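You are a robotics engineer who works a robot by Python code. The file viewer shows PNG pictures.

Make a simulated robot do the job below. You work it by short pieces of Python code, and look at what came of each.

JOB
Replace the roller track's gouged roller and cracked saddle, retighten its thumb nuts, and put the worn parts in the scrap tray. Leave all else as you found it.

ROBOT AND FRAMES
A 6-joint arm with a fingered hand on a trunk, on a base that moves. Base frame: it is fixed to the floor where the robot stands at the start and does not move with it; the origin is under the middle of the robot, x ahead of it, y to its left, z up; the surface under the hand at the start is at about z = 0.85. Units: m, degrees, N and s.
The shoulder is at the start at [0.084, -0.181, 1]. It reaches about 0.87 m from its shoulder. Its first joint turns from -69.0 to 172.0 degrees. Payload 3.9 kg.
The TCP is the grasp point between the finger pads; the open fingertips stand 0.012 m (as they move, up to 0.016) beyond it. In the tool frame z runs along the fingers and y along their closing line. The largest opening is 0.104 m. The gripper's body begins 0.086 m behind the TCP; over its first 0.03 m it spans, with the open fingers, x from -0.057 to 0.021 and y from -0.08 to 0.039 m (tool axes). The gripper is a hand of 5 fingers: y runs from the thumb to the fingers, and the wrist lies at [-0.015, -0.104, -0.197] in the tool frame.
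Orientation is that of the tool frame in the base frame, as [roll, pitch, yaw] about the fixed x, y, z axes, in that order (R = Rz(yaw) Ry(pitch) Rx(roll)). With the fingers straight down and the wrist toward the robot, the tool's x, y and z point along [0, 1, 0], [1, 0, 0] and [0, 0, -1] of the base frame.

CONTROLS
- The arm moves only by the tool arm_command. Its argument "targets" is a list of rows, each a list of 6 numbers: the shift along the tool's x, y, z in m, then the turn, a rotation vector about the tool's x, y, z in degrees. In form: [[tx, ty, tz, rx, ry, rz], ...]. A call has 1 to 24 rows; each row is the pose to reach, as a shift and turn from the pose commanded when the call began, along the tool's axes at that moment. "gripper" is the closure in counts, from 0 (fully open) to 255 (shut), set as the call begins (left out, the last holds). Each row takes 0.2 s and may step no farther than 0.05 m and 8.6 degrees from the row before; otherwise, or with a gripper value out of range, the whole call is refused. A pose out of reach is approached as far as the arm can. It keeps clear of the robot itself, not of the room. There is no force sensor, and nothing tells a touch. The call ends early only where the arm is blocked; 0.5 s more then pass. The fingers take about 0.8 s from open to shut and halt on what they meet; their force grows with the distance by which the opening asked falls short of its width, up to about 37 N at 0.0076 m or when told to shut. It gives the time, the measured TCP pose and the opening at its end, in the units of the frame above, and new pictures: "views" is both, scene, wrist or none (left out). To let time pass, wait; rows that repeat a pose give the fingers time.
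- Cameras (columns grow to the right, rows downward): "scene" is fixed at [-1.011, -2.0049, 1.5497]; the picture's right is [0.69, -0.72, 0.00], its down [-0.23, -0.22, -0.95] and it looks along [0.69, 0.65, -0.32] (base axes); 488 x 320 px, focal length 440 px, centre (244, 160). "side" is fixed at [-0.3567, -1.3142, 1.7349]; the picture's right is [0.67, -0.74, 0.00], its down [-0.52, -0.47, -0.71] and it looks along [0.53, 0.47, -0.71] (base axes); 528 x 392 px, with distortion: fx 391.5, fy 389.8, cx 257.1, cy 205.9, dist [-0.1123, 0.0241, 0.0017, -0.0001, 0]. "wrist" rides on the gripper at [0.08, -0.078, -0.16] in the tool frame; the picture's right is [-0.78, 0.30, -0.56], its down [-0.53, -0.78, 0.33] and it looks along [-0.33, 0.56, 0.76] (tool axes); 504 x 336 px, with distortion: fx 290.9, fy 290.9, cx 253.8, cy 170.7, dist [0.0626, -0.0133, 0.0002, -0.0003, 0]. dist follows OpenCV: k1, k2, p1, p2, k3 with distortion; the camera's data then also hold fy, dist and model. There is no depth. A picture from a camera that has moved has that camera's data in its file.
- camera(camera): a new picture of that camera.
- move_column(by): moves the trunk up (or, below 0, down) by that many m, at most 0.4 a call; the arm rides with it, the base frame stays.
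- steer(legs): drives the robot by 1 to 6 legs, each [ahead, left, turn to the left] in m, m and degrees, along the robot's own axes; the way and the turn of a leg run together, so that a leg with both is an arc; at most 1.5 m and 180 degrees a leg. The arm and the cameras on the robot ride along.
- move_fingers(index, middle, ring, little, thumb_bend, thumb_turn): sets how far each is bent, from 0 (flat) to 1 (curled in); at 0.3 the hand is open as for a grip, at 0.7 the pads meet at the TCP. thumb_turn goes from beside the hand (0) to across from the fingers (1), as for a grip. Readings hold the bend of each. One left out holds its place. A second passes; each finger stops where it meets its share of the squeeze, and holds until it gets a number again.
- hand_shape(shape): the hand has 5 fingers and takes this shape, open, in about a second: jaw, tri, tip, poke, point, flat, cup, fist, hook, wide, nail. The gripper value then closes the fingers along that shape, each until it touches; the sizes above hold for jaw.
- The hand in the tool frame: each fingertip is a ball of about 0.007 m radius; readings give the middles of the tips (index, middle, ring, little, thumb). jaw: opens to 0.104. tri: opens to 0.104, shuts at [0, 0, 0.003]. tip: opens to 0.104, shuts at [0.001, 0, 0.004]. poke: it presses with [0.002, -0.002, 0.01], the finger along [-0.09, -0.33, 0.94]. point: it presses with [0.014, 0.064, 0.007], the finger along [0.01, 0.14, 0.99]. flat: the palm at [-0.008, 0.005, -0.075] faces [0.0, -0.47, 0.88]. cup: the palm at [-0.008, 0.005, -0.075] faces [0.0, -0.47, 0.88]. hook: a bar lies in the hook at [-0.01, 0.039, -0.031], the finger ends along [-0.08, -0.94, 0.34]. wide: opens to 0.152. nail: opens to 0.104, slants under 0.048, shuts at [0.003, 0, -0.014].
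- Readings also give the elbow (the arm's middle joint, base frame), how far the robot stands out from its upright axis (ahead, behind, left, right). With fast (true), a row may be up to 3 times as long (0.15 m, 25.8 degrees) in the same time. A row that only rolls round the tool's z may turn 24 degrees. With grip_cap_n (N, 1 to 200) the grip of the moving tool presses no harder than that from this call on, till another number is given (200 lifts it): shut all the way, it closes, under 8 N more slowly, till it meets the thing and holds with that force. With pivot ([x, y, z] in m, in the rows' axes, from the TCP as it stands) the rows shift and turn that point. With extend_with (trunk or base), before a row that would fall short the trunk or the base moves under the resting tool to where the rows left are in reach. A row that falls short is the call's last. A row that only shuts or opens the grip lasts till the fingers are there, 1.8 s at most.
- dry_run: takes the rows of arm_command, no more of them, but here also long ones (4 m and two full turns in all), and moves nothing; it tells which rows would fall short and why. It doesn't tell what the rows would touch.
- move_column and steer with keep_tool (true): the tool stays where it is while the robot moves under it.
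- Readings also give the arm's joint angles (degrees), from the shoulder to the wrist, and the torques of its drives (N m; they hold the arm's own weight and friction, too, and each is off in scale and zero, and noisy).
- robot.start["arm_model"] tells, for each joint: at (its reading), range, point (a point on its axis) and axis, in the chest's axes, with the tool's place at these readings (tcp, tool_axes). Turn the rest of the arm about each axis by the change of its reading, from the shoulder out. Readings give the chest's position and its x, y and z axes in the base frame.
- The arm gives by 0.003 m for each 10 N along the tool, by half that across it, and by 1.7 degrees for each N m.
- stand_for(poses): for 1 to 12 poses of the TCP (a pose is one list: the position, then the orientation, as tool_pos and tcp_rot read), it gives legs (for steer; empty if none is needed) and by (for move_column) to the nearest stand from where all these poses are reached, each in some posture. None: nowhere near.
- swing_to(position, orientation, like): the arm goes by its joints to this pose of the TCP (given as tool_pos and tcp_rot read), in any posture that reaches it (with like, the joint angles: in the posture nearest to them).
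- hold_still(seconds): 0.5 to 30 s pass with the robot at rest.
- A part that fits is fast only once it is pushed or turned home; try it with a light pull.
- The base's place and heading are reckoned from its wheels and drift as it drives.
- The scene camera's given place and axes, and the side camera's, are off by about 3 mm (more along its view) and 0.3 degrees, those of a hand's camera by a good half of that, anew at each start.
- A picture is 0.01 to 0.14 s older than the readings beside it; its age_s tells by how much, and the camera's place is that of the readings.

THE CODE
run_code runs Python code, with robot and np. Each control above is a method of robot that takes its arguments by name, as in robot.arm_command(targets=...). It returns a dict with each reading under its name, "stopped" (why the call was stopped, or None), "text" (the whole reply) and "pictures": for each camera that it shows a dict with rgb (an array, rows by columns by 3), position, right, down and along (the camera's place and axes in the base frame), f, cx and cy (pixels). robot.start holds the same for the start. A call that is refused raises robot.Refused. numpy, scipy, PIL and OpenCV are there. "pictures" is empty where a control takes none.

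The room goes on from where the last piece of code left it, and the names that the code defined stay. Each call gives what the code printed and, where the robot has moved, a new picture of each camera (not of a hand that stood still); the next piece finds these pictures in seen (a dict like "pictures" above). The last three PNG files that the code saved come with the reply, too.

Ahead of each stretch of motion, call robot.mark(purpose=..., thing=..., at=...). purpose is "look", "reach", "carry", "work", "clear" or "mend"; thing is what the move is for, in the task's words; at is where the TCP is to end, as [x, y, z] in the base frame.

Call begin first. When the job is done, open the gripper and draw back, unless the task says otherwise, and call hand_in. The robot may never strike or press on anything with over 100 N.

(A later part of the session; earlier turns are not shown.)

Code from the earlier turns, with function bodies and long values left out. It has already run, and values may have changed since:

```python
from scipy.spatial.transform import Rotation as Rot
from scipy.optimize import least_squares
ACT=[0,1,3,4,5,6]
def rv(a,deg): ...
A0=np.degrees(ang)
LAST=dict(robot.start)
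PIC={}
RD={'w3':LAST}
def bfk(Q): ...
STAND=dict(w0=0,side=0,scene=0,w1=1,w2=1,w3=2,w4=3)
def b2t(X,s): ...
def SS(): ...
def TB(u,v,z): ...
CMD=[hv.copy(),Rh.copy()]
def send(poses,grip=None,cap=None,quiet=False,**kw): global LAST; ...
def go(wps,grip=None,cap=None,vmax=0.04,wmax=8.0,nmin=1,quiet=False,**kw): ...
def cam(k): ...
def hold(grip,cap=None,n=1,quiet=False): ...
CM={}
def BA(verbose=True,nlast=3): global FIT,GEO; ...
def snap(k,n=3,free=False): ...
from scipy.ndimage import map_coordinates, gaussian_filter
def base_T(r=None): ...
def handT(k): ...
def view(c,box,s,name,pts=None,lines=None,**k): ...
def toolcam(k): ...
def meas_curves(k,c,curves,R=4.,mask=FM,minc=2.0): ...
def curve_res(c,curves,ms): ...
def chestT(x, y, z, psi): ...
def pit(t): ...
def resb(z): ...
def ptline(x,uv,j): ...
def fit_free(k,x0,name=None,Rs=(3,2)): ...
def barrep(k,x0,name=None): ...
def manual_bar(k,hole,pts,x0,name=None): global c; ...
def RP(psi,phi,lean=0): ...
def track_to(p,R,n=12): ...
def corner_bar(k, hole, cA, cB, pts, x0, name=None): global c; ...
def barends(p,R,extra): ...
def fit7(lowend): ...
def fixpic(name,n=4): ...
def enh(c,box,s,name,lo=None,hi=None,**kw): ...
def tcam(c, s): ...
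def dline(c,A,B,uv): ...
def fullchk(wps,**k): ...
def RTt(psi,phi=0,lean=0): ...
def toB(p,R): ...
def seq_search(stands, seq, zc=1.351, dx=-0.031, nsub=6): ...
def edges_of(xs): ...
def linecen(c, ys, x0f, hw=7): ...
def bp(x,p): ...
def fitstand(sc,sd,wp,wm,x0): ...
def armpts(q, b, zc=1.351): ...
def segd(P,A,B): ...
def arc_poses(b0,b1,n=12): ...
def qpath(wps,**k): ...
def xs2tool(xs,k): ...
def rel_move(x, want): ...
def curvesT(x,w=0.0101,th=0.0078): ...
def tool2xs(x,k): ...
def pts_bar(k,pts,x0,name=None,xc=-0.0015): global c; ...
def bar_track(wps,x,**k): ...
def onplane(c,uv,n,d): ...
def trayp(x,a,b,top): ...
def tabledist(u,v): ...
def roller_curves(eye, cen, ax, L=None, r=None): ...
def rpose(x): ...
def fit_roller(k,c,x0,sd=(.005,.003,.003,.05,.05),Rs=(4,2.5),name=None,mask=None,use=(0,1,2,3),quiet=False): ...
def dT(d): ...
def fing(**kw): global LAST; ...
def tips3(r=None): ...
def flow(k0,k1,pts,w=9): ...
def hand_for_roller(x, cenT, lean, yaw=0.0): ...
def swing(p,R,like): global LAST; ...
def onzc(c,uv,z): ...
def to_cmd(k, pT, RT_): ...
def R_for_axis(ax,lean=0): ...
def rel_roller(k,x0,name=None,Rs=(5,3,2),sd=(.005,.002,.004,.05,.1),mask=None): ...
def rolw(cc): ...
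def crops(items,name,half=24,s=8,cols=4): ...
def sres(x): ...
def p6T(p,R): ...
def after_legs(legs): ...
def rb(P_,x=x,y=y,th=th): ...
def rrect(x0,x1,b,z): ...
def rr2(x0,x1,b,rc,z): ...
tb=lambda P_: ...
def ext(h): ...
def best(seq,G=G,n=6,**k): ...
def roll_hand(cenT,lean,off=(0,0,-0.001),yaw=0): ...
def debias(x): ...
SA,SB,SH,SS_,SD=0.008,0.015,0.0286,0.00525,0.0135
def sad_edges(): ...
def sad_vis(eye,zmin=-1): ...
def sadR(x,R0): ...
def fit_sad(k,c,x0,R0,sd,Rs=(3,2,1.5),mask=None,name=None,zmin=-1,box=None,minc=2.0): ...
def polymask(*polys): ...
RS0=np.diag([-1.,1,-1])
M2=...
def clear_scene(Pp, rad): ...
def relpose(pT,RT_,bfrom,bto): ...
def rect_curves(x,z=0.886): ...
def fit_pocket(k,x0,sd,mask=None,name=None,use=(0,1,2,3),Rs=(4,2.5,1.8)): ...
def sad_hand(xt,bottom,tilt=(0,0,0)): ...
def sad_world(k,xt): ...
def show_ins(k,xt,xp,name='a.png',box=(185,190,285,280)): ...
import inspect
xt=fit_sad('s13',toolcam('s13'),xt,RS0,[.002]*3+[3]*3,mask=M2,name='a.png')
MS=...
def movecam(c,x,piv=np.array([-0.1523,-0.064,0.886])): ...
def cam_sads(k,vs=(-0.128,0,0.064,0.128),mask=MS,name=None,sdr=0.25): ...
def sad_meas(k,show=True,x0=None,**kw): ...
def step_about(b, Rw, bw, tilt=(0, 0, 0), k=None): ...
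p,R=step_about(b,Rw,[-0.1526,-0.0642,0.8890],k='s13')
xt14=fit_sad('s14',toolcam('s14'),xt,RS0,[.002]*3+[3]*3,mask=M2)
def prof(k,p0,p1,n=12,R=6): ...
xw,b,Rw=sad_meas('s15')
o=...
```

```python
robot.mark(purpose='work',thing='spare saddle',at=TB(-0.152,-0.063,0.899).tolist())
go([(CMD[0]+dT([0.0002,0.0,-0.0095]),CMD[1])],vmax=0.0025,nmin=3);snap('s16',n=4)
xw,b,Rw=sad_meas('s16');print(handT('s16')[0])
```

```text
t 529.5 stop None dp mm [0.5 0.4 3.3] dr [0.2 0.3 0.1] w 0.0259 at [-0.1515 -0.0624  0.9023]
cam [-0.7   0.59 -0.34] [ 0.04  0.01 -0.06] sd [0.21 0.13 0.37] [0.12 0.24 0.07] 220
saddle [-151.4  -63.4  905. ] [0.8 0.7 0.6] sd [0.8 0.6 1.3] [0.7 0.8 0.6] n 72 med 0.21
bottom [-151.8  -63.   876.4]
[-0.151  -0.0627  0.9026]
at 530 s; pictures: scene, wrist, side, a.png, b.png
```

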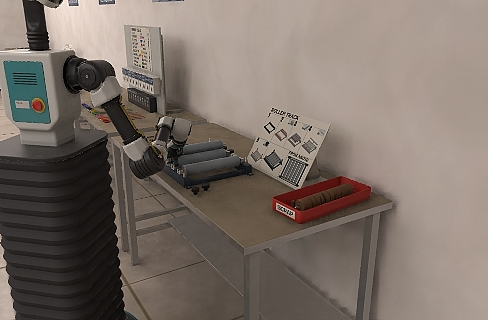

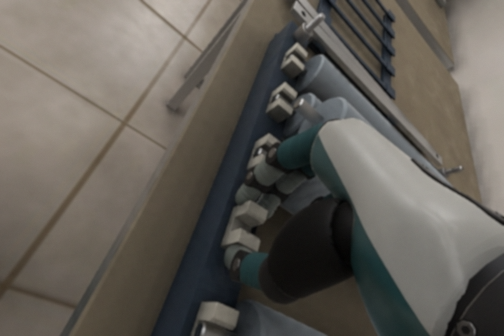

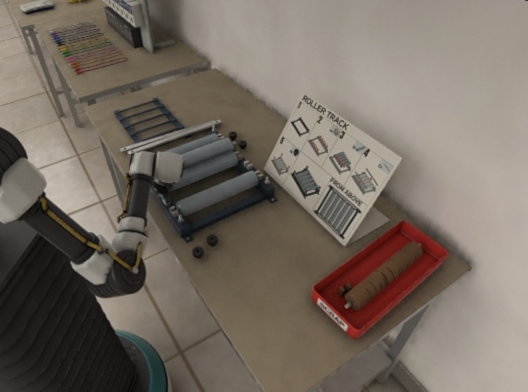

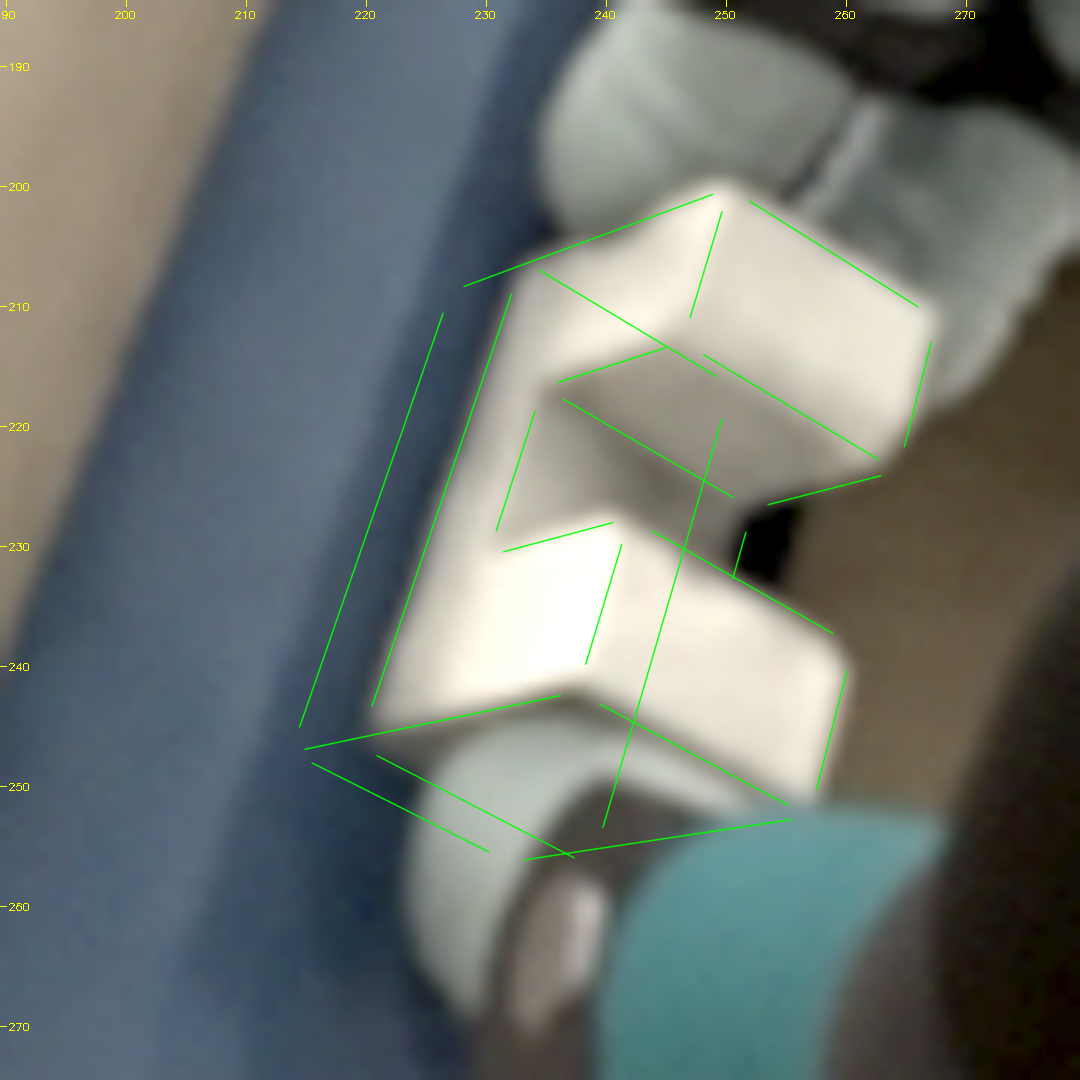

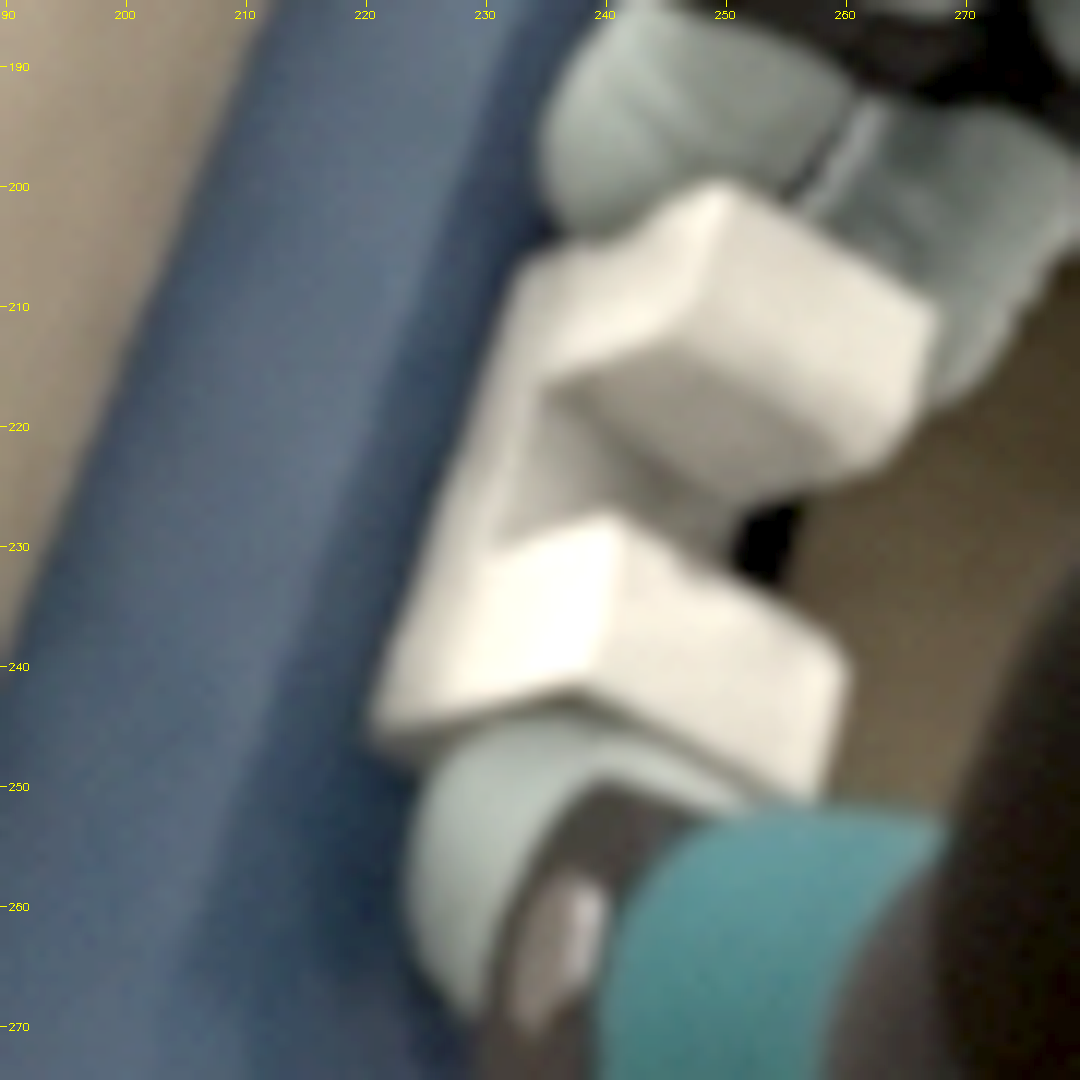

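```python
def sad_top(k,v=-0.064,mask=None,**kw):
    c1,x1,L=cam_sads(k,**kw)
    xw=fit_sad(k,c1,np.r_[-0.1523,v,0.9055,0,0,0],np.eye(3),[.0002,.0002,.003,.3,.3,.3],mask=M2 if mask is None else mask,zmin=-0.016)
    return xw
sad_top('s16')
hold(255,16,n=2,quiet=True)
go([(CMD[0]+dT([0.0,0.0,-0.0045]),CMD[1])],vmax=0.0015,nmin=3);snap('s17',n=4)
xw,b,Rw=sad_meas('s17');print(handT('s17')[0]);sad_top('s17')
```

```text
cam [-0.7   0.59 -0.34] [ 0.04  0.01 -0.06] sd [0.21 0.13 0.37] [0.12 0.24 0.07] 220
saddle [-152.4  -63.9  906.3] [0.1 0.  0. ] sd [0.2 0.1 0.3] [0.3 0.3 0.3] n 60 med 0.24
t 531.3 stop None dp mm [0.7 0.5 7.8] dr [ 0.1 -0.  -0. ] w 0.0233 at [-0.1513 -0.0622  0.9023]
cam [-0.51  0.26  0.24] [ 0.05  0.   -0.12] sd [0.22 0.12 0.37] [0.11 0.24 0.07] 224
saddle [-151.7  -63.2  904.7] [0.4 0.3 0.4] sd [0.8 0.7 1.3] [0.7 0.9 0.5] n 73 med 0.21
bottom [-151.9  -63.   876.1]
[-0.1511 -0.0622  0.9022]
cam [-0.51  0.26  0.24] [ 0.05  0.   -0.12] sd [0.22 0.12 0.37] [0.11 0.24 0.07] 224
saddle [-152.4  -63.8  905.8] [0.1 0.1 0. ] sd [0.2 0.1 0.3] [0.3 0.3 0.3] n 64 med 0.22
at 531 s; pictures: scene, wrist, side, a.png, b.png
```

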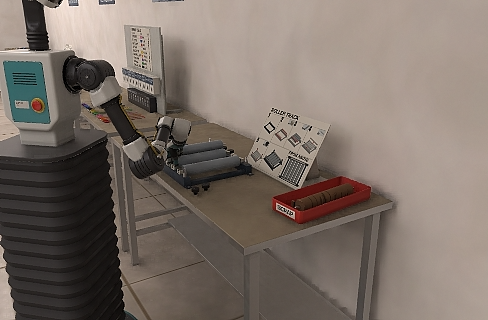

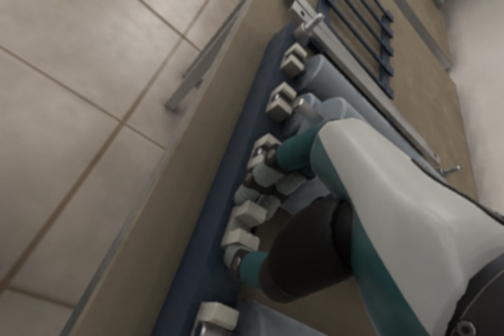

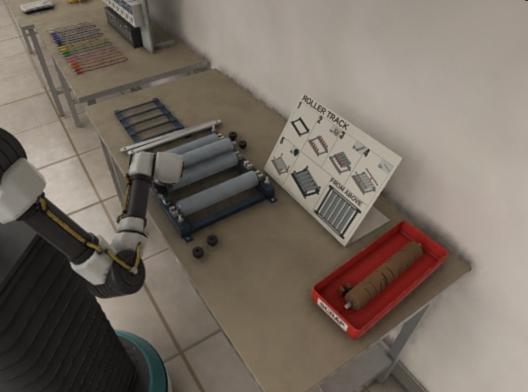

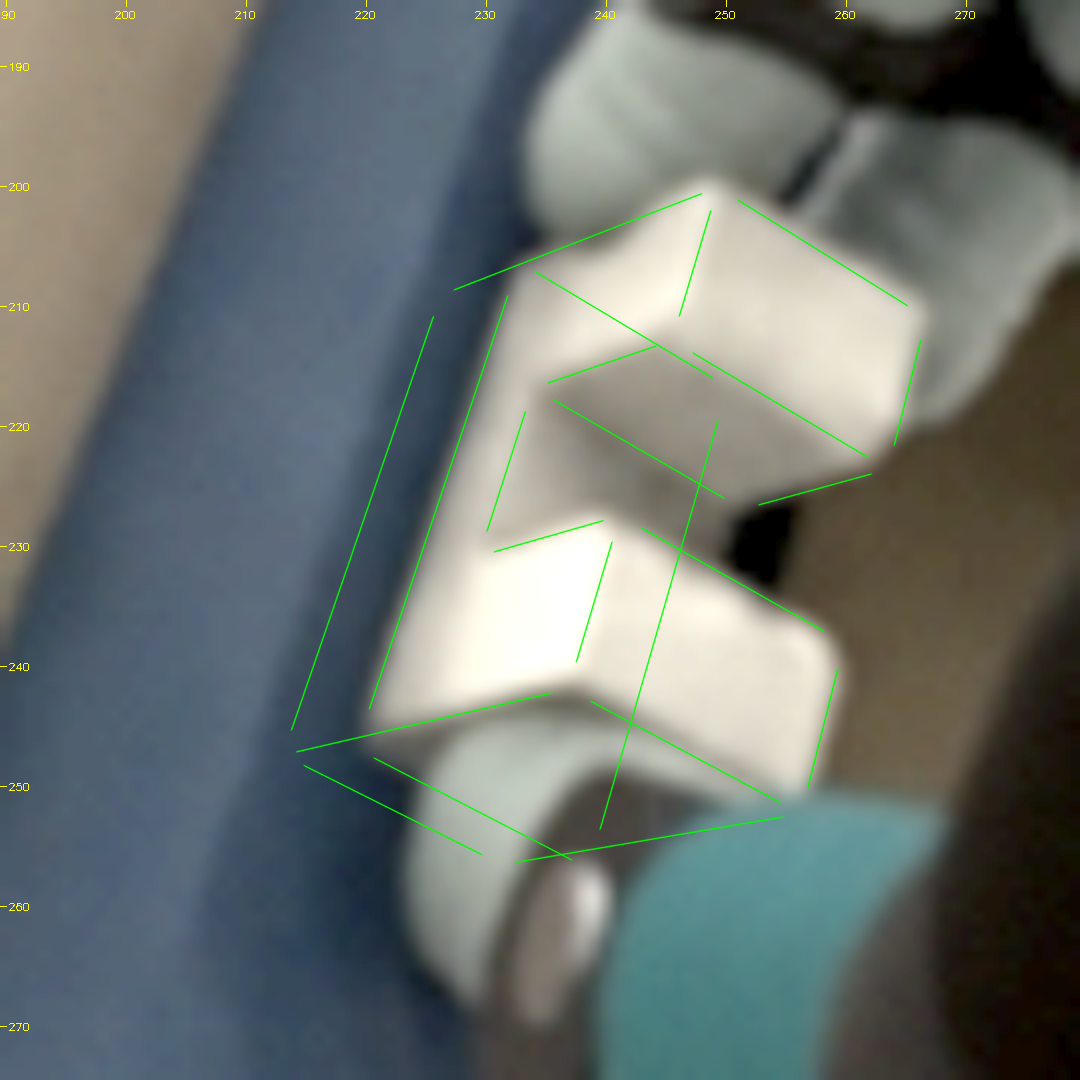

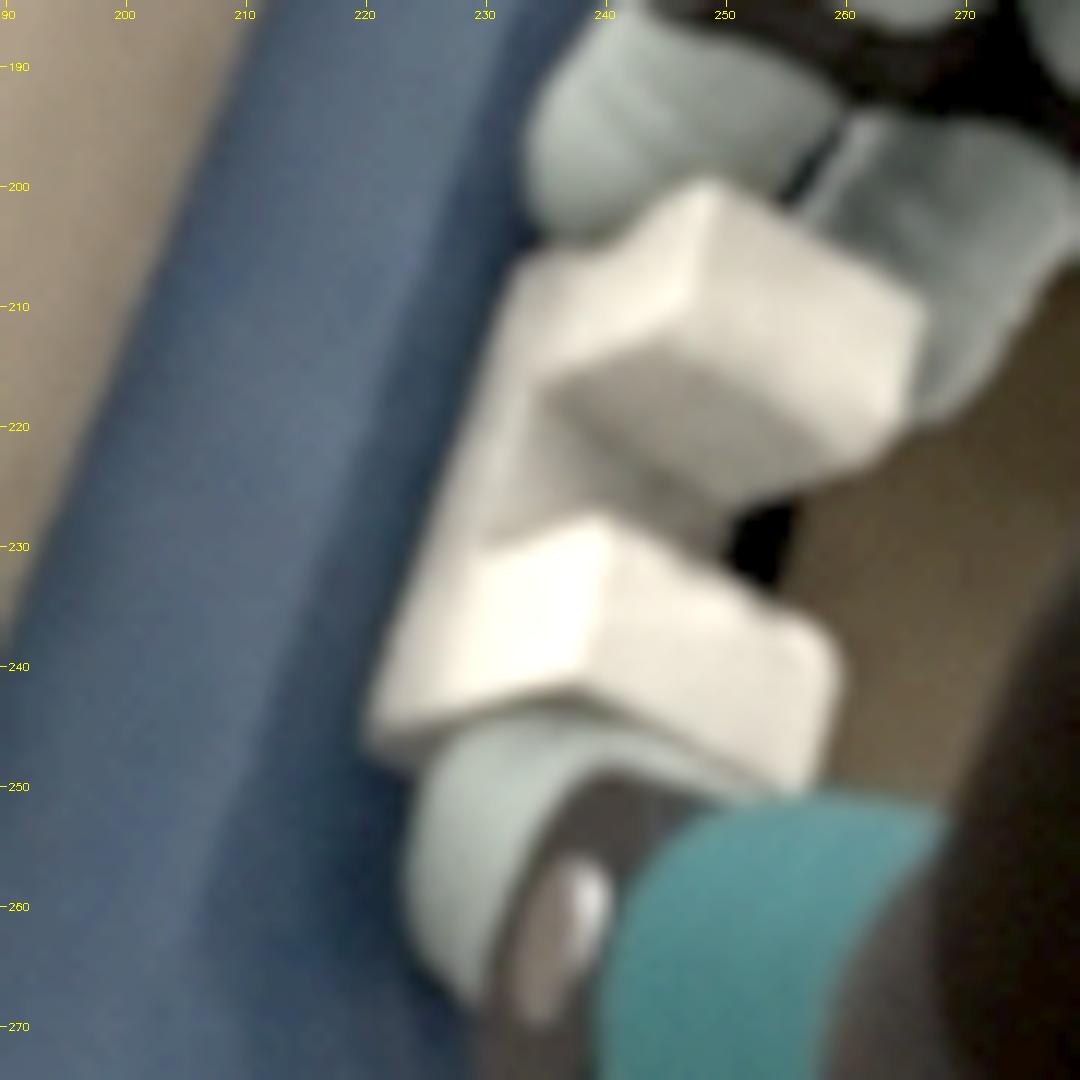

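```python
for k in PIC:
    if k.startswith('s') and k[1:].rstrip('abc').isdigit(): print(k,STAND[k],np.round(handT(k)[0],4),RD[k]['grip_width'],np.round(b2t(CM[k][0],FIT['S'][STAND[k]]),4))
```

```text
s3 8 [-0.1532 -0.0634  0.9168] 0.0266 [-0.1532 -0.0627  0.9147]
s4 8 [ 0.1043 -0.5945  0.9254] 0.026 [ 0.105 -0.594  0.925]
s5 8 [ 0.0066 -0.4081  1.0012] 0.0397 [ 0.0059 -0.4081  1.    ]
s6 9 [0.1652 0.2026 1.0011] 0.0397 [0.1652 0.2026 1.    ]
s0 8 [-0.153  -0.0649  0.935 ] 0.0408 [-0.1523 -0.064   0.934 ]
s1 8 [-0.1523 -0.0626  0.9014] 0.0408 [-0.1527 -0.0617  0.9002]
s2 8 [-0.1527 -0.0633  0.9021] 0.0275 [-0.1532 -0.0627  0.8997]
s7 9 [0.3799 0.0426 0.9095] 0.0397 [0.3795 0.042  0.91  ]
s8 9 [0.3793 0.0405 0.8729] 0.0397 [0.3793 0.0398 0.8736]
s9 9 [0.3793 0.0405 0.8729] 0.0269 [0.3793 0.0398 0.8736]
s10 9 [0.0125 0.3695 1.0077] 0.0254 [0.0125 0.3694 1.007 ]
s11 10 [-0.0975 -0.0453  1.0089] 0.024 [-0.0975 -0.0453  1.007 ]
s12 10 [-0.1519 -0.0623  0.918 ] 0.0253 [-0.1526 -0.063   0.916 ]
s13 10 [-0.1518 -0.0619  0.9189] 0.0253 [-0.1526 -0.063   0.916 ]
s14 10 [-0.152  -0.0625  0.9132] 0.0253 [-0.1524 -0.063   0.9115]
s15 10 [-0.1519 -0.0628  0.9096] 0.0253 [-0.1521 -0.0628  0.9085]
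s16 10 [-0.151  -0.0627  0.9026] 0.0259 [-0.1519 -0.0628  0.899 ]
s17 10 [-0.1511 -0.0622  0.9022] 0.0233 [-0.1519 -0.0628  0.8945]
at 531 s; pictures: none, as the robot has not moved
```

```python
def cam_sads(k,vs=(-0.128,0,0.064,0.128),mask=MS,name=None,sdr=0.25):
    c0=tcam(cam(k),FIT['S'][STAND[k]]);x=np.zeros(6);L=[]
    for v in vs:
        o=np.array([-0.1523,v,0.904]);L+=[o+X for X in sad_vis(c0['position']-o,-0.0175)]
    for R_ in (3,2,1.5):
        ms=meas_curves(k,movecam(c0,x),L,R_,mask,2.0)
        def res(x):
            r=curve_res(movecam(c0,x),L,ms)/max(R_/2,1);return np.r_[np.sign(r)*0.7*np.sqrt(np.log1p((r/0.5)**2)),x/np.array([.003]*3+[sdr]*3)]
        f=least_squares(res,x,x_scale=[.001]*3+[1]*3);x=f.x
    s=np.sqrt(np.diag(np.linalg.inv(f.jac.T@f.jac)));print('cam',np.round(x[:3]*1e3,2),np.round(x[3:],2),'sd',np.round(s[:3]*1e3,2),np.round(s[3:],2),len(ms))
    return movecam(c0,x),x,L
for k,nm in (('s1','a.png'),('s17','b.png')):
    xw=sad_top(k);c1,_,L=cam_sads(k);o=np.array([-0.1523,-0.064,0.904])
    enh(c1,(190,185,280,275),12,nm,lines=[o+X for X in sad_vis(c1['position']-o,-0.018)]+rect_curves([-0.1523,-0.064,0,0.00825,0.0154])[:1],ticks=10)
view(PIC['s17'],(200,100,360,260),6,'c.png')
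```

```text
cam [-0.67 -0.93  1.04] [ 0.09  0.01 -0.07] sd [0.24 0.15 0.47] [0.14 0.24 0.08] 174
saddle [-152.4  -64.   903.3] [ 0.1  0.  -0. ] sd [0.1 0.1 0.3] [0.3 0.3 0.3] n 70 med 0.16
cam [-0.67 -0.93  1.04] [ 0.09  0.01 -0.07] sd [0.24 0.15 0.47] [0.14 0.24 0.08] 174
cam [-0.51  0.26  0.24] [ 0.05  0.   -0.12] sd [0.22 0.12 0.37] [0.11 0.24 0.07] 224
saddle [-152.4  -63.8  905.8] [0.1 0.1 0. ] sd [0.2 0.1 0.3] [0.3 0.3 0.3] n 64 med 0.22
cam [-0.51  0.26  0.24] [ 0.05  0.   -0.12] sd [0.22 0.12 0.37] [0.11 0.24 0.07] 224
at 531 s; pictures: a.png, b.png, c.png
```

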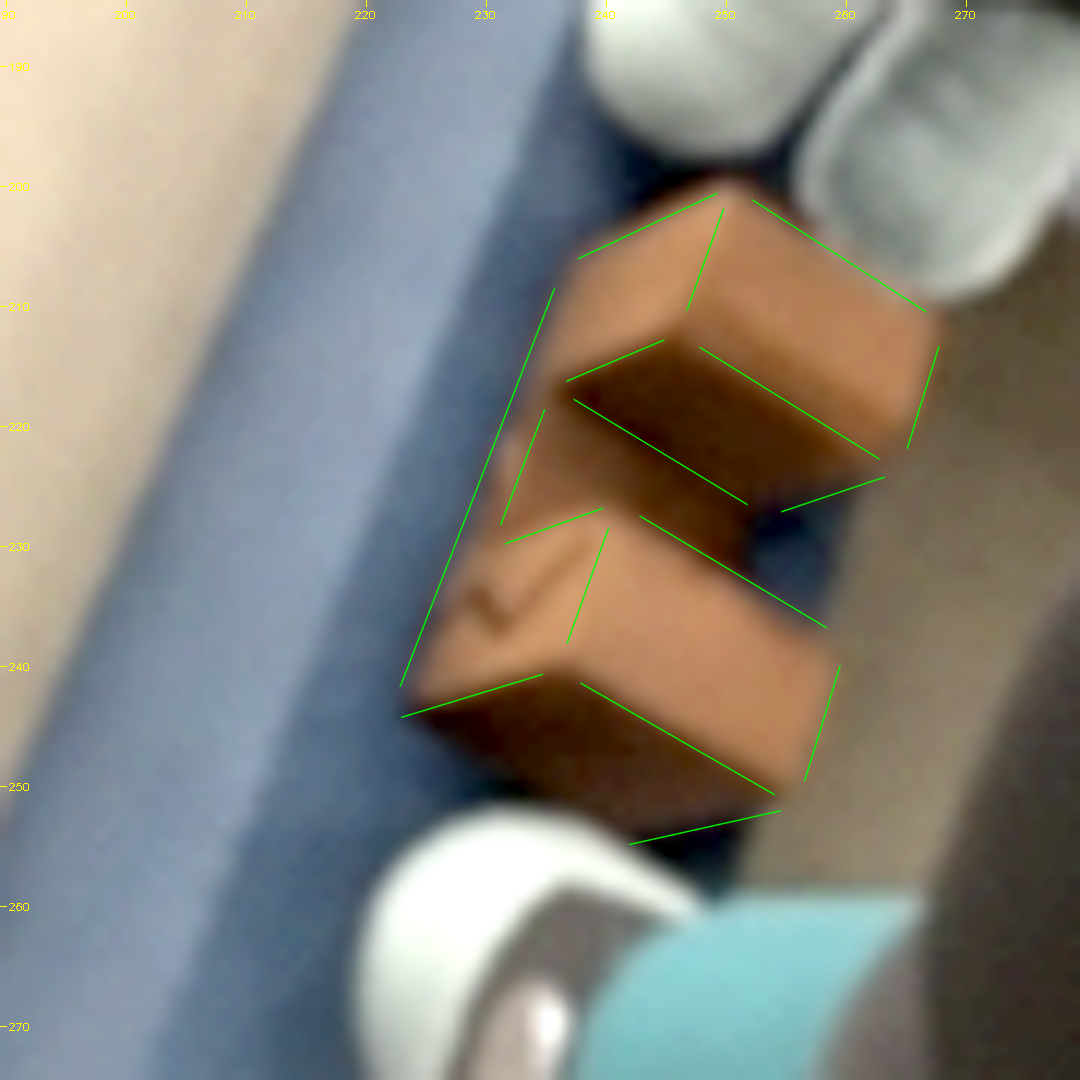

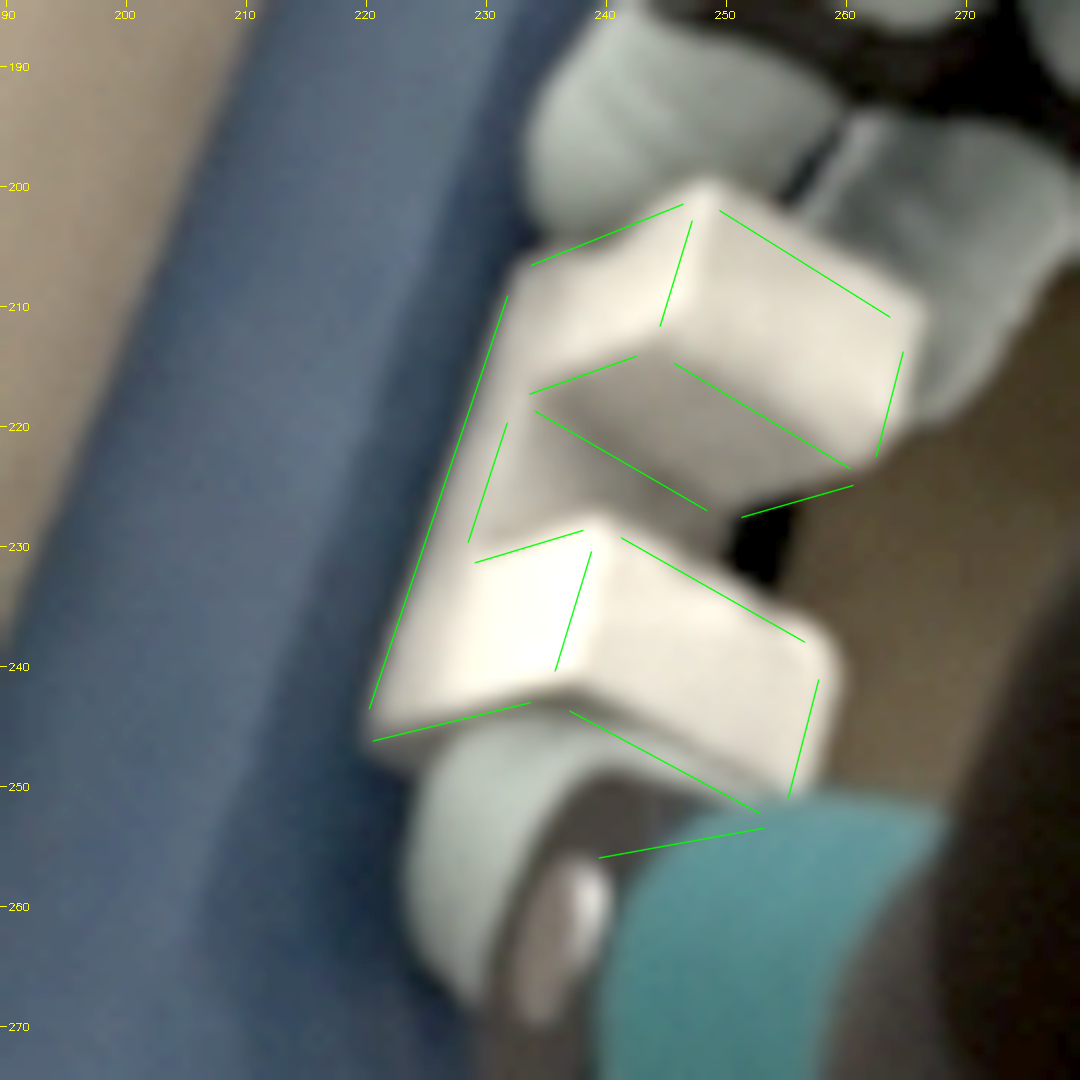

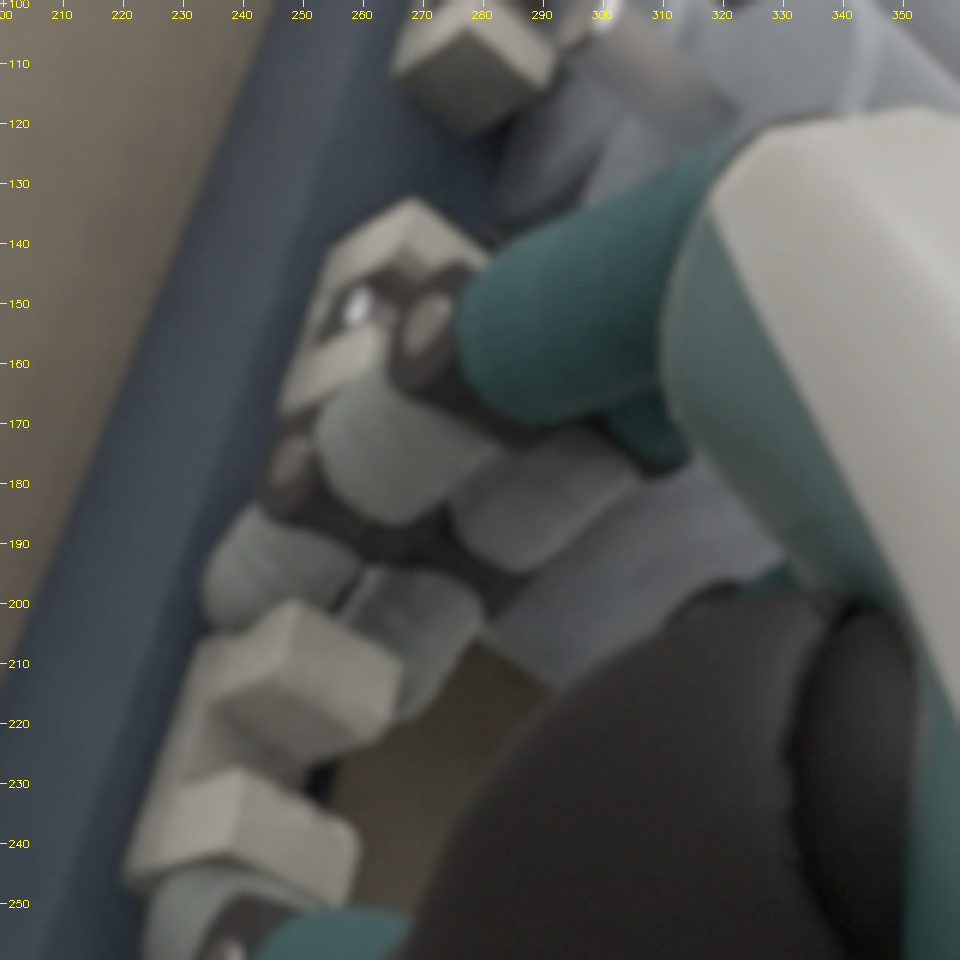

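```python
print(LAST['text']);print([k for k in LAST]);print(RD['s2']['text'])
```

```text
clock: 531.3
tool_pos: [0.0978, -0.5275, 0.9023]
tcp_rot: [178.9, 3.6, 161.1]
grip_width: 0.0233
shape: tri
bend: [0.62, 0.62, 1.0, 1.0, 0.59, 1.0]
fingertips: [[0.0091, 0.0176, 0.0044], [-0.0085, 0.0182, 0.0041], [-0.025, -0.0035, -0.0656], [-0.0373, -0.0056, -0.0712], [0.0009, -0.0216, 0.0039]]
joint angles: [-3.5, 27.5, 0.0, 112.4, 45.1, -71.7, -32.0]
joint torques: [4.27, 5.35, 0.0, 2.32, -0.45, 0.23, -0.11]
elbow: [-0.2127, -0.7698, 1.0561]
joints allow a turn about the tool's z of: [60.0, -70.0]
trunk travel left (down, up): [-0.454, 0.003]
robot x, y, heading: [-0.3978, -0.4947, 30.2]
stands out: [0.465, 0.315, 0.284, 0.405]
chest position: [-0.425, -0.5104, 1.3496]
chest axes: [[0.8649, 0.502, 0.0012], [-0.502, 0.8649, 0.0023], [0.0001, -0.0026, 1.0]]
['stopped', 'text', 'clock', 'tool_pos', 'tcp_rot', 'grip_width', 'shape', 'bend', 'fingertips', 'joint angles', 'joint torques', 'elbow', "joints allow a turn about the tool's z of", 'trunk travel left (down, up)', 'robot x, y, heading', 'stands out', 'chest position', 'chest axes', 'pictures']
clock: 495.8
tool_pos: [0.0974, -0.5308, 0.9026]
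tcp_rot: [179.8, 0.0, 163.9]
grip_width: 0.0275
shape: tri
bend: [0.61, 0.6, 0.98, 0.99, 0.6, 1.0]
fingertips: [[0.0097, 0.0199, 0.0023], [-0.0073, 0.0199, 0.0041], [-0.0257, -0.0067, -0.0605], [-0.0355, -0.0081, -0.0661], [0.0006, -0.0206, 0.0022]]
joint angles: [9.8, -1.3, 0.0, 104.4, 26.9, -89.1, -45.8]
joint torques: [10.64, -0.05, -0.09, 6.28, -0.33, 0.25, 0.04]
elbow: [-0.217, -0.6974, 1.0308]
joints allow a turn about the tool's z of: [10.0, -50.0]
trunk travel left (down, up): [-0.454, 0.003]
robot x, y, heading: [-0.3701, -0.5726, 22.6]
stands out: [0.513, 0.31, 0.284, 0.284]
chest position: [-0.4002, -0.5867, 1.3506]
chest axes: [[0.924, 0.3825, -0.0008], [-0.3825, 0.924, 0.0018], [0.0014, -0.0013, 1.0]]
at 531 s; pictures: none, as the robot has not moved
```

```python
hold(255,21,n=1,quiet=True)
go([(CMD[0]+dT([0.0,0.0,-0.0045]),CMD[1])],vmax=0.0015,nmin=3);snap('s18',n=4)
print(handT('s18')[0]);xw=sad_top('s18');c1,_,L=cam_sads('s18');o=np.array([-0.1523,-0.064,0.904])
enh(c1,(190,185,280,275),12,'a.png',lines=[o+X for X in sad_vis(c1['position']-o,-0.018)]+rect_curves([-0.1523,-0.064,0,0.00825,0.0154])[:1],ticks=10);print(LAST['fingertips'],LAST['joint torques'])
```

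```text
t 533.1 stop None dp mm [ 0.6  0.5 12. ] dr [ 0.2 -0.   0.1] w 0.0215 at [-0.1514 -0.0622  0.902 ]
clock: 533.1
tool_pos: [0.0977, -0.5275, 0.902]
tcp_rot: [178.8, 3.6, 161.2]
grip_width: 0.0215
shape: tri
bend: [0.62, 0.62, 1.0, 1.0, 0.58, 1.0]
fingertips: [[0.0085, 0.017, 0.0037], [-0.0078, 0.0171, 0.0038], [-0.025, -0.0035, -0.0656], [-0.0373, -0.0056, -0.0712], [0.0002, -0.0207, 0.0025]]
joint angles: [-3.4, 27.3, 0.0, 112.1, 45.0, -71.7, -32.2]
joint torques: [1.5, 3.3, -0.1, -0.5, -0.27, -0.19, -0.29]
elbow: [-0.2068, -0.7687, 1.0571]
joints allow a turn about the tool's z of: [60.0, -70.0]
trunk travel left (down, up): [-0.454, 0.003]
robot x, y, heading: [-0.3978, -0.4947, 30.2]
stands out: [0.465, 0.315, 0.284, 0.403]
chest position: [-0.4267, -0.5105, 1.3505]
chest axes: [[0.8649, 0.5019, 0.0024], [-0.5019, 0.8649, 0.002], [-0.0011, -0.0029, 1.0]]
Traceback (most recent call last):
  File "code266", line 2, in <module>
    go([(CMD[0]+dT([0.0,0.0,-0.0045]),CMD[1])],vmax=0.0015,nmin=3);snap('s18',n=4)
    ~~^^^^^^^^^^^^^^^^^^^^^^^^^^^^^^^^^^^^^^^^^^^^^^^^^^^^^^^^^^^^
  File "code28", line 45, in go
    return send(poses,grip,cap,quiet,**kw)
  File "code28", line 40, in send
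    print(r['text']);raise RuntimeError('stopped')
                     ^^^^^^^^^^^^^^^^^^^^^^^^^^^^^
RuntimeError: stopped
at 533 s; pictures: scene, wrist, side
```

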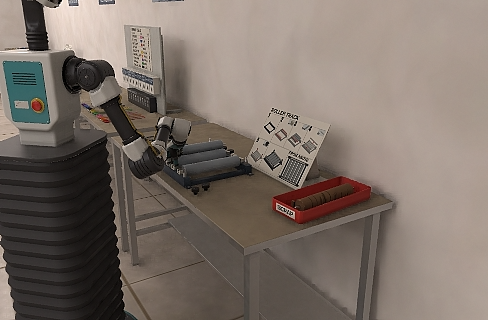

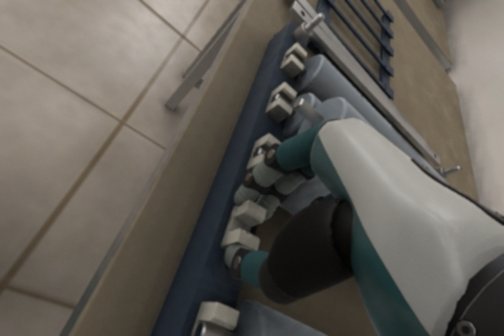

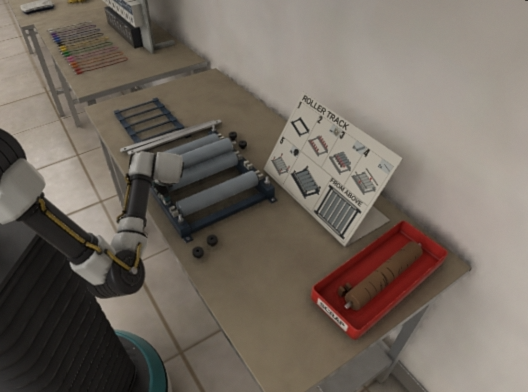

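```python
snap('s18',n=4)
print(handT('s18')[0]);xw=sad_top('s18');c1,_,L=cam_sads('s18');o=np.array([-0.1523,-0.064,0.904])
enh(c1,(190,185,280,275),12,'a.png',lines=[o+X for X in sad_vis(c1['position']-o,-0.018)]+rect_curves([-0.1523,-0.064,0,0.00825,0.0154])[:1],ticks=10)
for k in ('s13','s14','s15','s16','s17','s18'): print(k,RD[k]['joint torques'],RD[k]['fingertips'][0],RD[k]['fingertips'][4])
am=robot.start['arm_model'];print(am)
```

```text
[-0.1513 -0.0621  0.9018]
cam [-0.35  0.02  0.26] [ 0.   -0.01 -0.16] sd [0.22 0.12 0.37] [0.11 0.24 0.07] 219
saddle [-152.4  -63.9  905.7] [ 0.1 -0.  -0. ] sd [0.2 0.1 0.3] [0.3 0.3 0.3] n 59 med 0.21
cam [-0.35  0.02  0.26] [ 0.   -0.01 -0.16] sd [0.22 0.12 0.37] [0.11 0.24 0.07] 219
s13 [8.44, 6.1, -0.2, 5.84, -0.51, 0.54, 0.02] [0.0092, 0.019, 0.0036] [0.0003, -0.0225, 0.0025]
s14 [7.34, 6.79, -0.07, 5.97, -0.35, 0.71, 0.02] [0.0092, 0.019, 0.0036] [0.0003, -0.0225, 0.0025]
s15 [8.68, 5.86, 0.02, 5.71, -0.56, 0.59, 0.0] [0.0092, 0.019, 0.0036] [0.0003, -0.0225, 0.0025]
s16 [7.61, 5.09, -0.04, 5.18, -0.31, 0.68, 0.02] [0.0075, 0.0181, 0.0042] [0.0003, -0.0225, 0.0025]
s17 [4.27, 5.35, 0.0, 2.32, -0.45, 0.23, -0.11] [0.0091, 0.0176, 0.0044] [0.0009, -0.0216, 0.0039]
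s18 [1.5, 3.3, -0.1, -0.5, -0.27, -0.19, -0.29] [0.0085, 0.017, 0.0037] [0.0002, -0.0207, 0.0025]
{'at': [82.46, 120.74, 0.0, 129.8, 130.86, -94.98, 33.41], 'range': [[-66.0, 170.0], [-23.0, 147.0], [0.0, 0.0], [2.0, 144.0], [-164.0, 164.0], [-115.0, 115.0], [-172.0, 172.0]], 'point': [[0.0389, -0.108, 0.0013], [0.0389, -0.1777, 0.0015], [-0.0115, -0.263, 0.0084], [-0.1252, -0.4618, 0.0542], [-0.0932, -0.4279, 0.1443], [0.0146, -0.3655, 0.3197], [0.0588, -0.3658, 0.2871]], 'axis': [[-0.001, -1.0, 0.0034], [-0.1305, -0.0033, -0.9914], [0.0, 0.0, 0.0], [-0.8516, 0.5124, 0.1104], [0.4252, 0.5522, 0.7171], [0.3254, -0.8326, 0.4482], [0.8044, -0.0054, -0.594]], 'slides': [False, False, False, False, False, False, False], 'tcp': [0.1709, -0.3518, 0.1603], 'tool_axes': [[0.002, 1.0, -0.0063], [0.9585, -0.0002, 0.285], [0.285, -0.0066, -0.9585]]}
at 533 s; pictures: a.png
```

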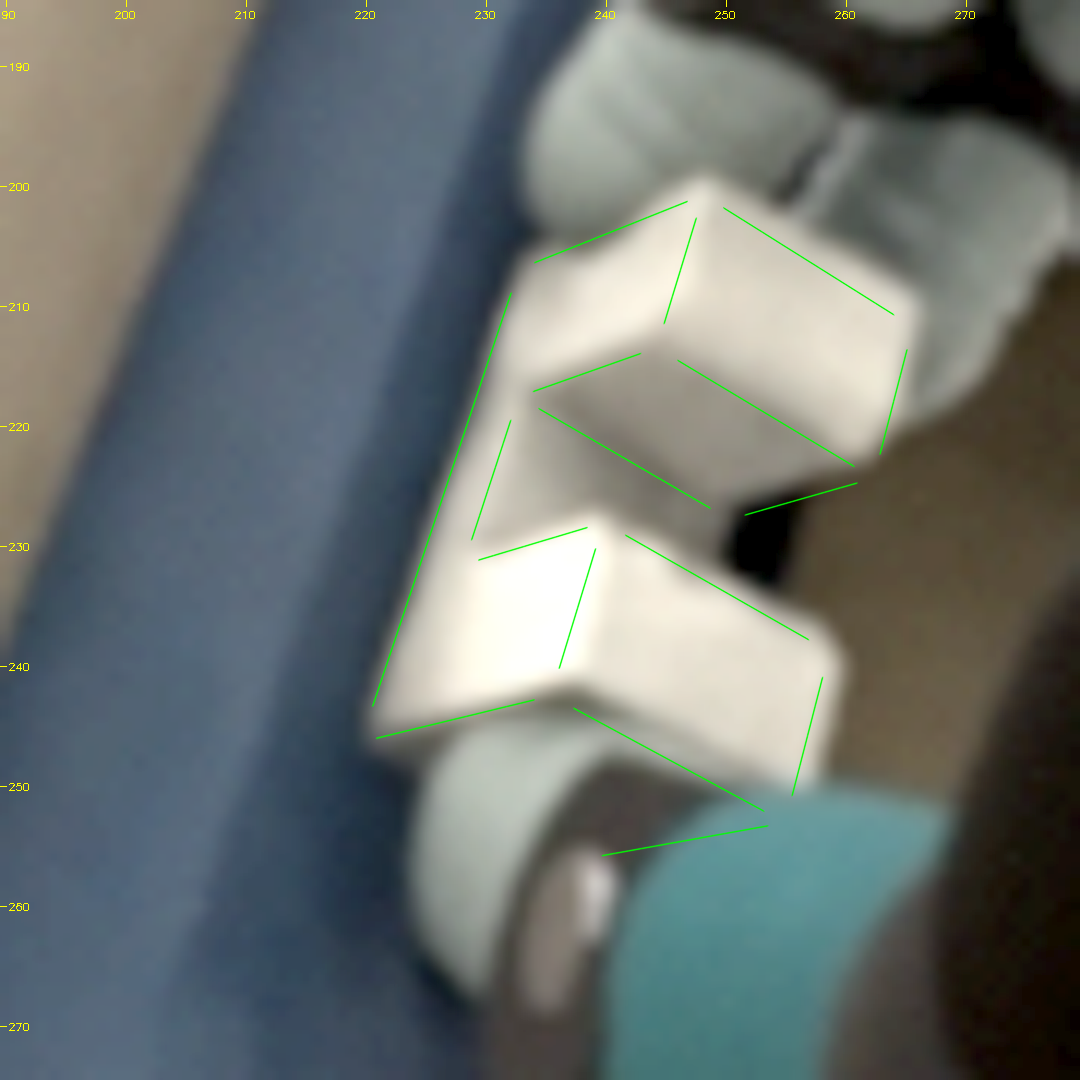

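```python
def force(r,rs0):
    q=np.array(r['joint angles'],float);p,Rr,pts,axs=bfk(q[None]);J=np.cross(axs[0],p[0]-pts[0])
    dt=(np.array(r['joint torques'])-np.mean([x['joint torques'] for x in rs0],0))[ACT]
    w=1/np.array([0.6,0.5,0.2,0.12,0.08,0.05]);F=np.linalg.lstsq(J*w[:,None],-dt*w,rcond=None)[0]
    return np.round(rv([0,0,1],base_T()[2])@F,1),np.round(J[:,2],2),np.round(dt,2)
for k in ('s16','s17','s18'): print(k,force(RD[k],[RD['s13'],RD['s14'],RD['s15']]))
for k in ('s13','s15','s16','s17','s18'):
    g=PIC[k]['rgb'].astype(float).mean(2);print(k,np.round(g[234:237,213:245].mean(0)).astype(int).tolist())
g=PIC['s1']['rgb'].astype(float)[...,0];print(np.round(g[238:240,213:245].mean(0)).astype(int).tolist())
```

```text
s16 (array([-0.2, -2. ,  3.1]), array([ 0.4 ,  0.1 ,  0.35, -0.  ,  0.09,  0.01]), array([-0.54, -1.16, -0.66,  0.16,  0.07,  0.01]))
s17 (array([-1.9, -2.6, 11.4]), array([ 0.4 ,  0.1 ,  0.35, -0.  ,  0.09,  0.01]), array([-3.88, -0.9 , -3.52,  0.02, -0.38, -0.12]))
s18 (array([-2.8, -5. , 21.1]), array([ 0.4 ,  0.1 ,  0.35, -0.  ,  0.09,  0.01]), array([-6.65, -2.95, -6.34,  0.2 , -0.8 , -0.3 ]))
s13 [30, 27, 17, 8, 21, 57, 96, 116, 121, 123, 125, 126, 128, 129, 130, 131, 131, 132, 131, 131, 131, 131, 130, 130, 131, 128, 119, 109, 106, 106, 106, 107]
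s15 [35, 34, 34, 32, 29, 30, 45, 67, 82, 90, 97, 105, 111, 117, 121, 124, 126, 128, 128, 129, 130, 130, 130, 130, 131, 130, 122, 111, 106, 107, 107, 108]
s16 [42, 40, 38, 34, 32, 32, 31, 29, 27, 26, 36, 55, 71, 80, 86, 92, 99, 106, 109, 111, 112, 114, 116, 118, 119, 121, 121, 111, 103, 101, 101, 101]
s17 [42, 40, 36, 33, 32, 31, 30, 29, 27, 28, 44, 66, 78, 85, 91, 99, 106, 111, 115, 116, 118, 118, 120, 121, 123, 123, 114, 105, 103, 103, 104, 105]
s18 [44, 41, 38, 34, 33, 33, 32, 30, 28, 28, 40, 62, 81, 91, 98, 105, 112, 117, 121, 122, 123, 124, 125, 126, 127, 125, 116, 106, 103, 104, 105, 106]
[38, 38, 36, 31, 28, 26, 24, 24, 22, 20, 19, 20, 26, 35, 43, 48, 50, 52, 53, 56, 58, 58, 56, 56, 54, 53, 53, 52, 54, 54, 54, 54]
at 533 s; pictures: none, as the robot has not moved
```

```python
src=inspect.getsource(send).replace('np.linalg.norm(dp)>0.012','np.linalg.norm(dp)>LAG[0]');LAG=[0.012];exec(src)
LAG[0]=0.022
hold(255,25,n=1,quiet=True)
go([(CMD[0]+dT([0.0,-0.0008,-0.006]),CMD[1])],vmax=0.002,nmin=3);snap('s19',n=4);LAG[0]=0.012
print(handT('s19')[0],force(LAST,[RD['s13'],RD['s14'],RD['s15']])[0]);xw=sad_top('s19');c1,_,L=cam_sads('s19');o=np.array([-0.1523,-0.064,0.904])
enh(c1,(190,185,280,275),12,'a.png',lines=[o+X for X in sad_vis(c1['position']-o,-0.018)]+rect_curves([-0.1523,-0.064,0,0.00825,0.0154])[:1],ticks=10)
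g=PIC['s19']['rgb'].astype(float).mean(2);print(np.round(g[234:237,213:245].mean(0)).astype(int).tolist())
```

```text
t 534.8 stop None dp mm [ 0.8  1.4 17.9] dr [ 0.2 -0.2 -0. ] w 0.0213 at [-0.1515 -0.062   0.9019]
[-0.1512 -0.0622  0.9019] [-5.6 -7.1 32.3]
cam [-0.43  0.36 -0.14] [ 0.02  0.01 -0.05] sd [0.22 0.13 0.37] [0.11 0.24 0.07] 224
saddle [-152.4  -63.9  905.6] [ 0.1 -0.  -0. ] sd [0.2 0.1 0.3] [0.3 0.3 0.3] n 57 med 0.25
cam [-0.43  0.36 -0.14] [ 0.02  0.01 -0.05] sd [0.22 0.13 0.37] [0.11 0.24 0.07] 224
[41, 40, 35, 32, 31, 31, 30, 29, 27, 26, 36, 57, 74, 82, 88, 94, 101, 107, 110, 111, 112, 113, 114, 115, 116, 116, 108, 100, 97, 98, 100, 101]
at 535 s; pictures: scene, wrist, side, a.png
```

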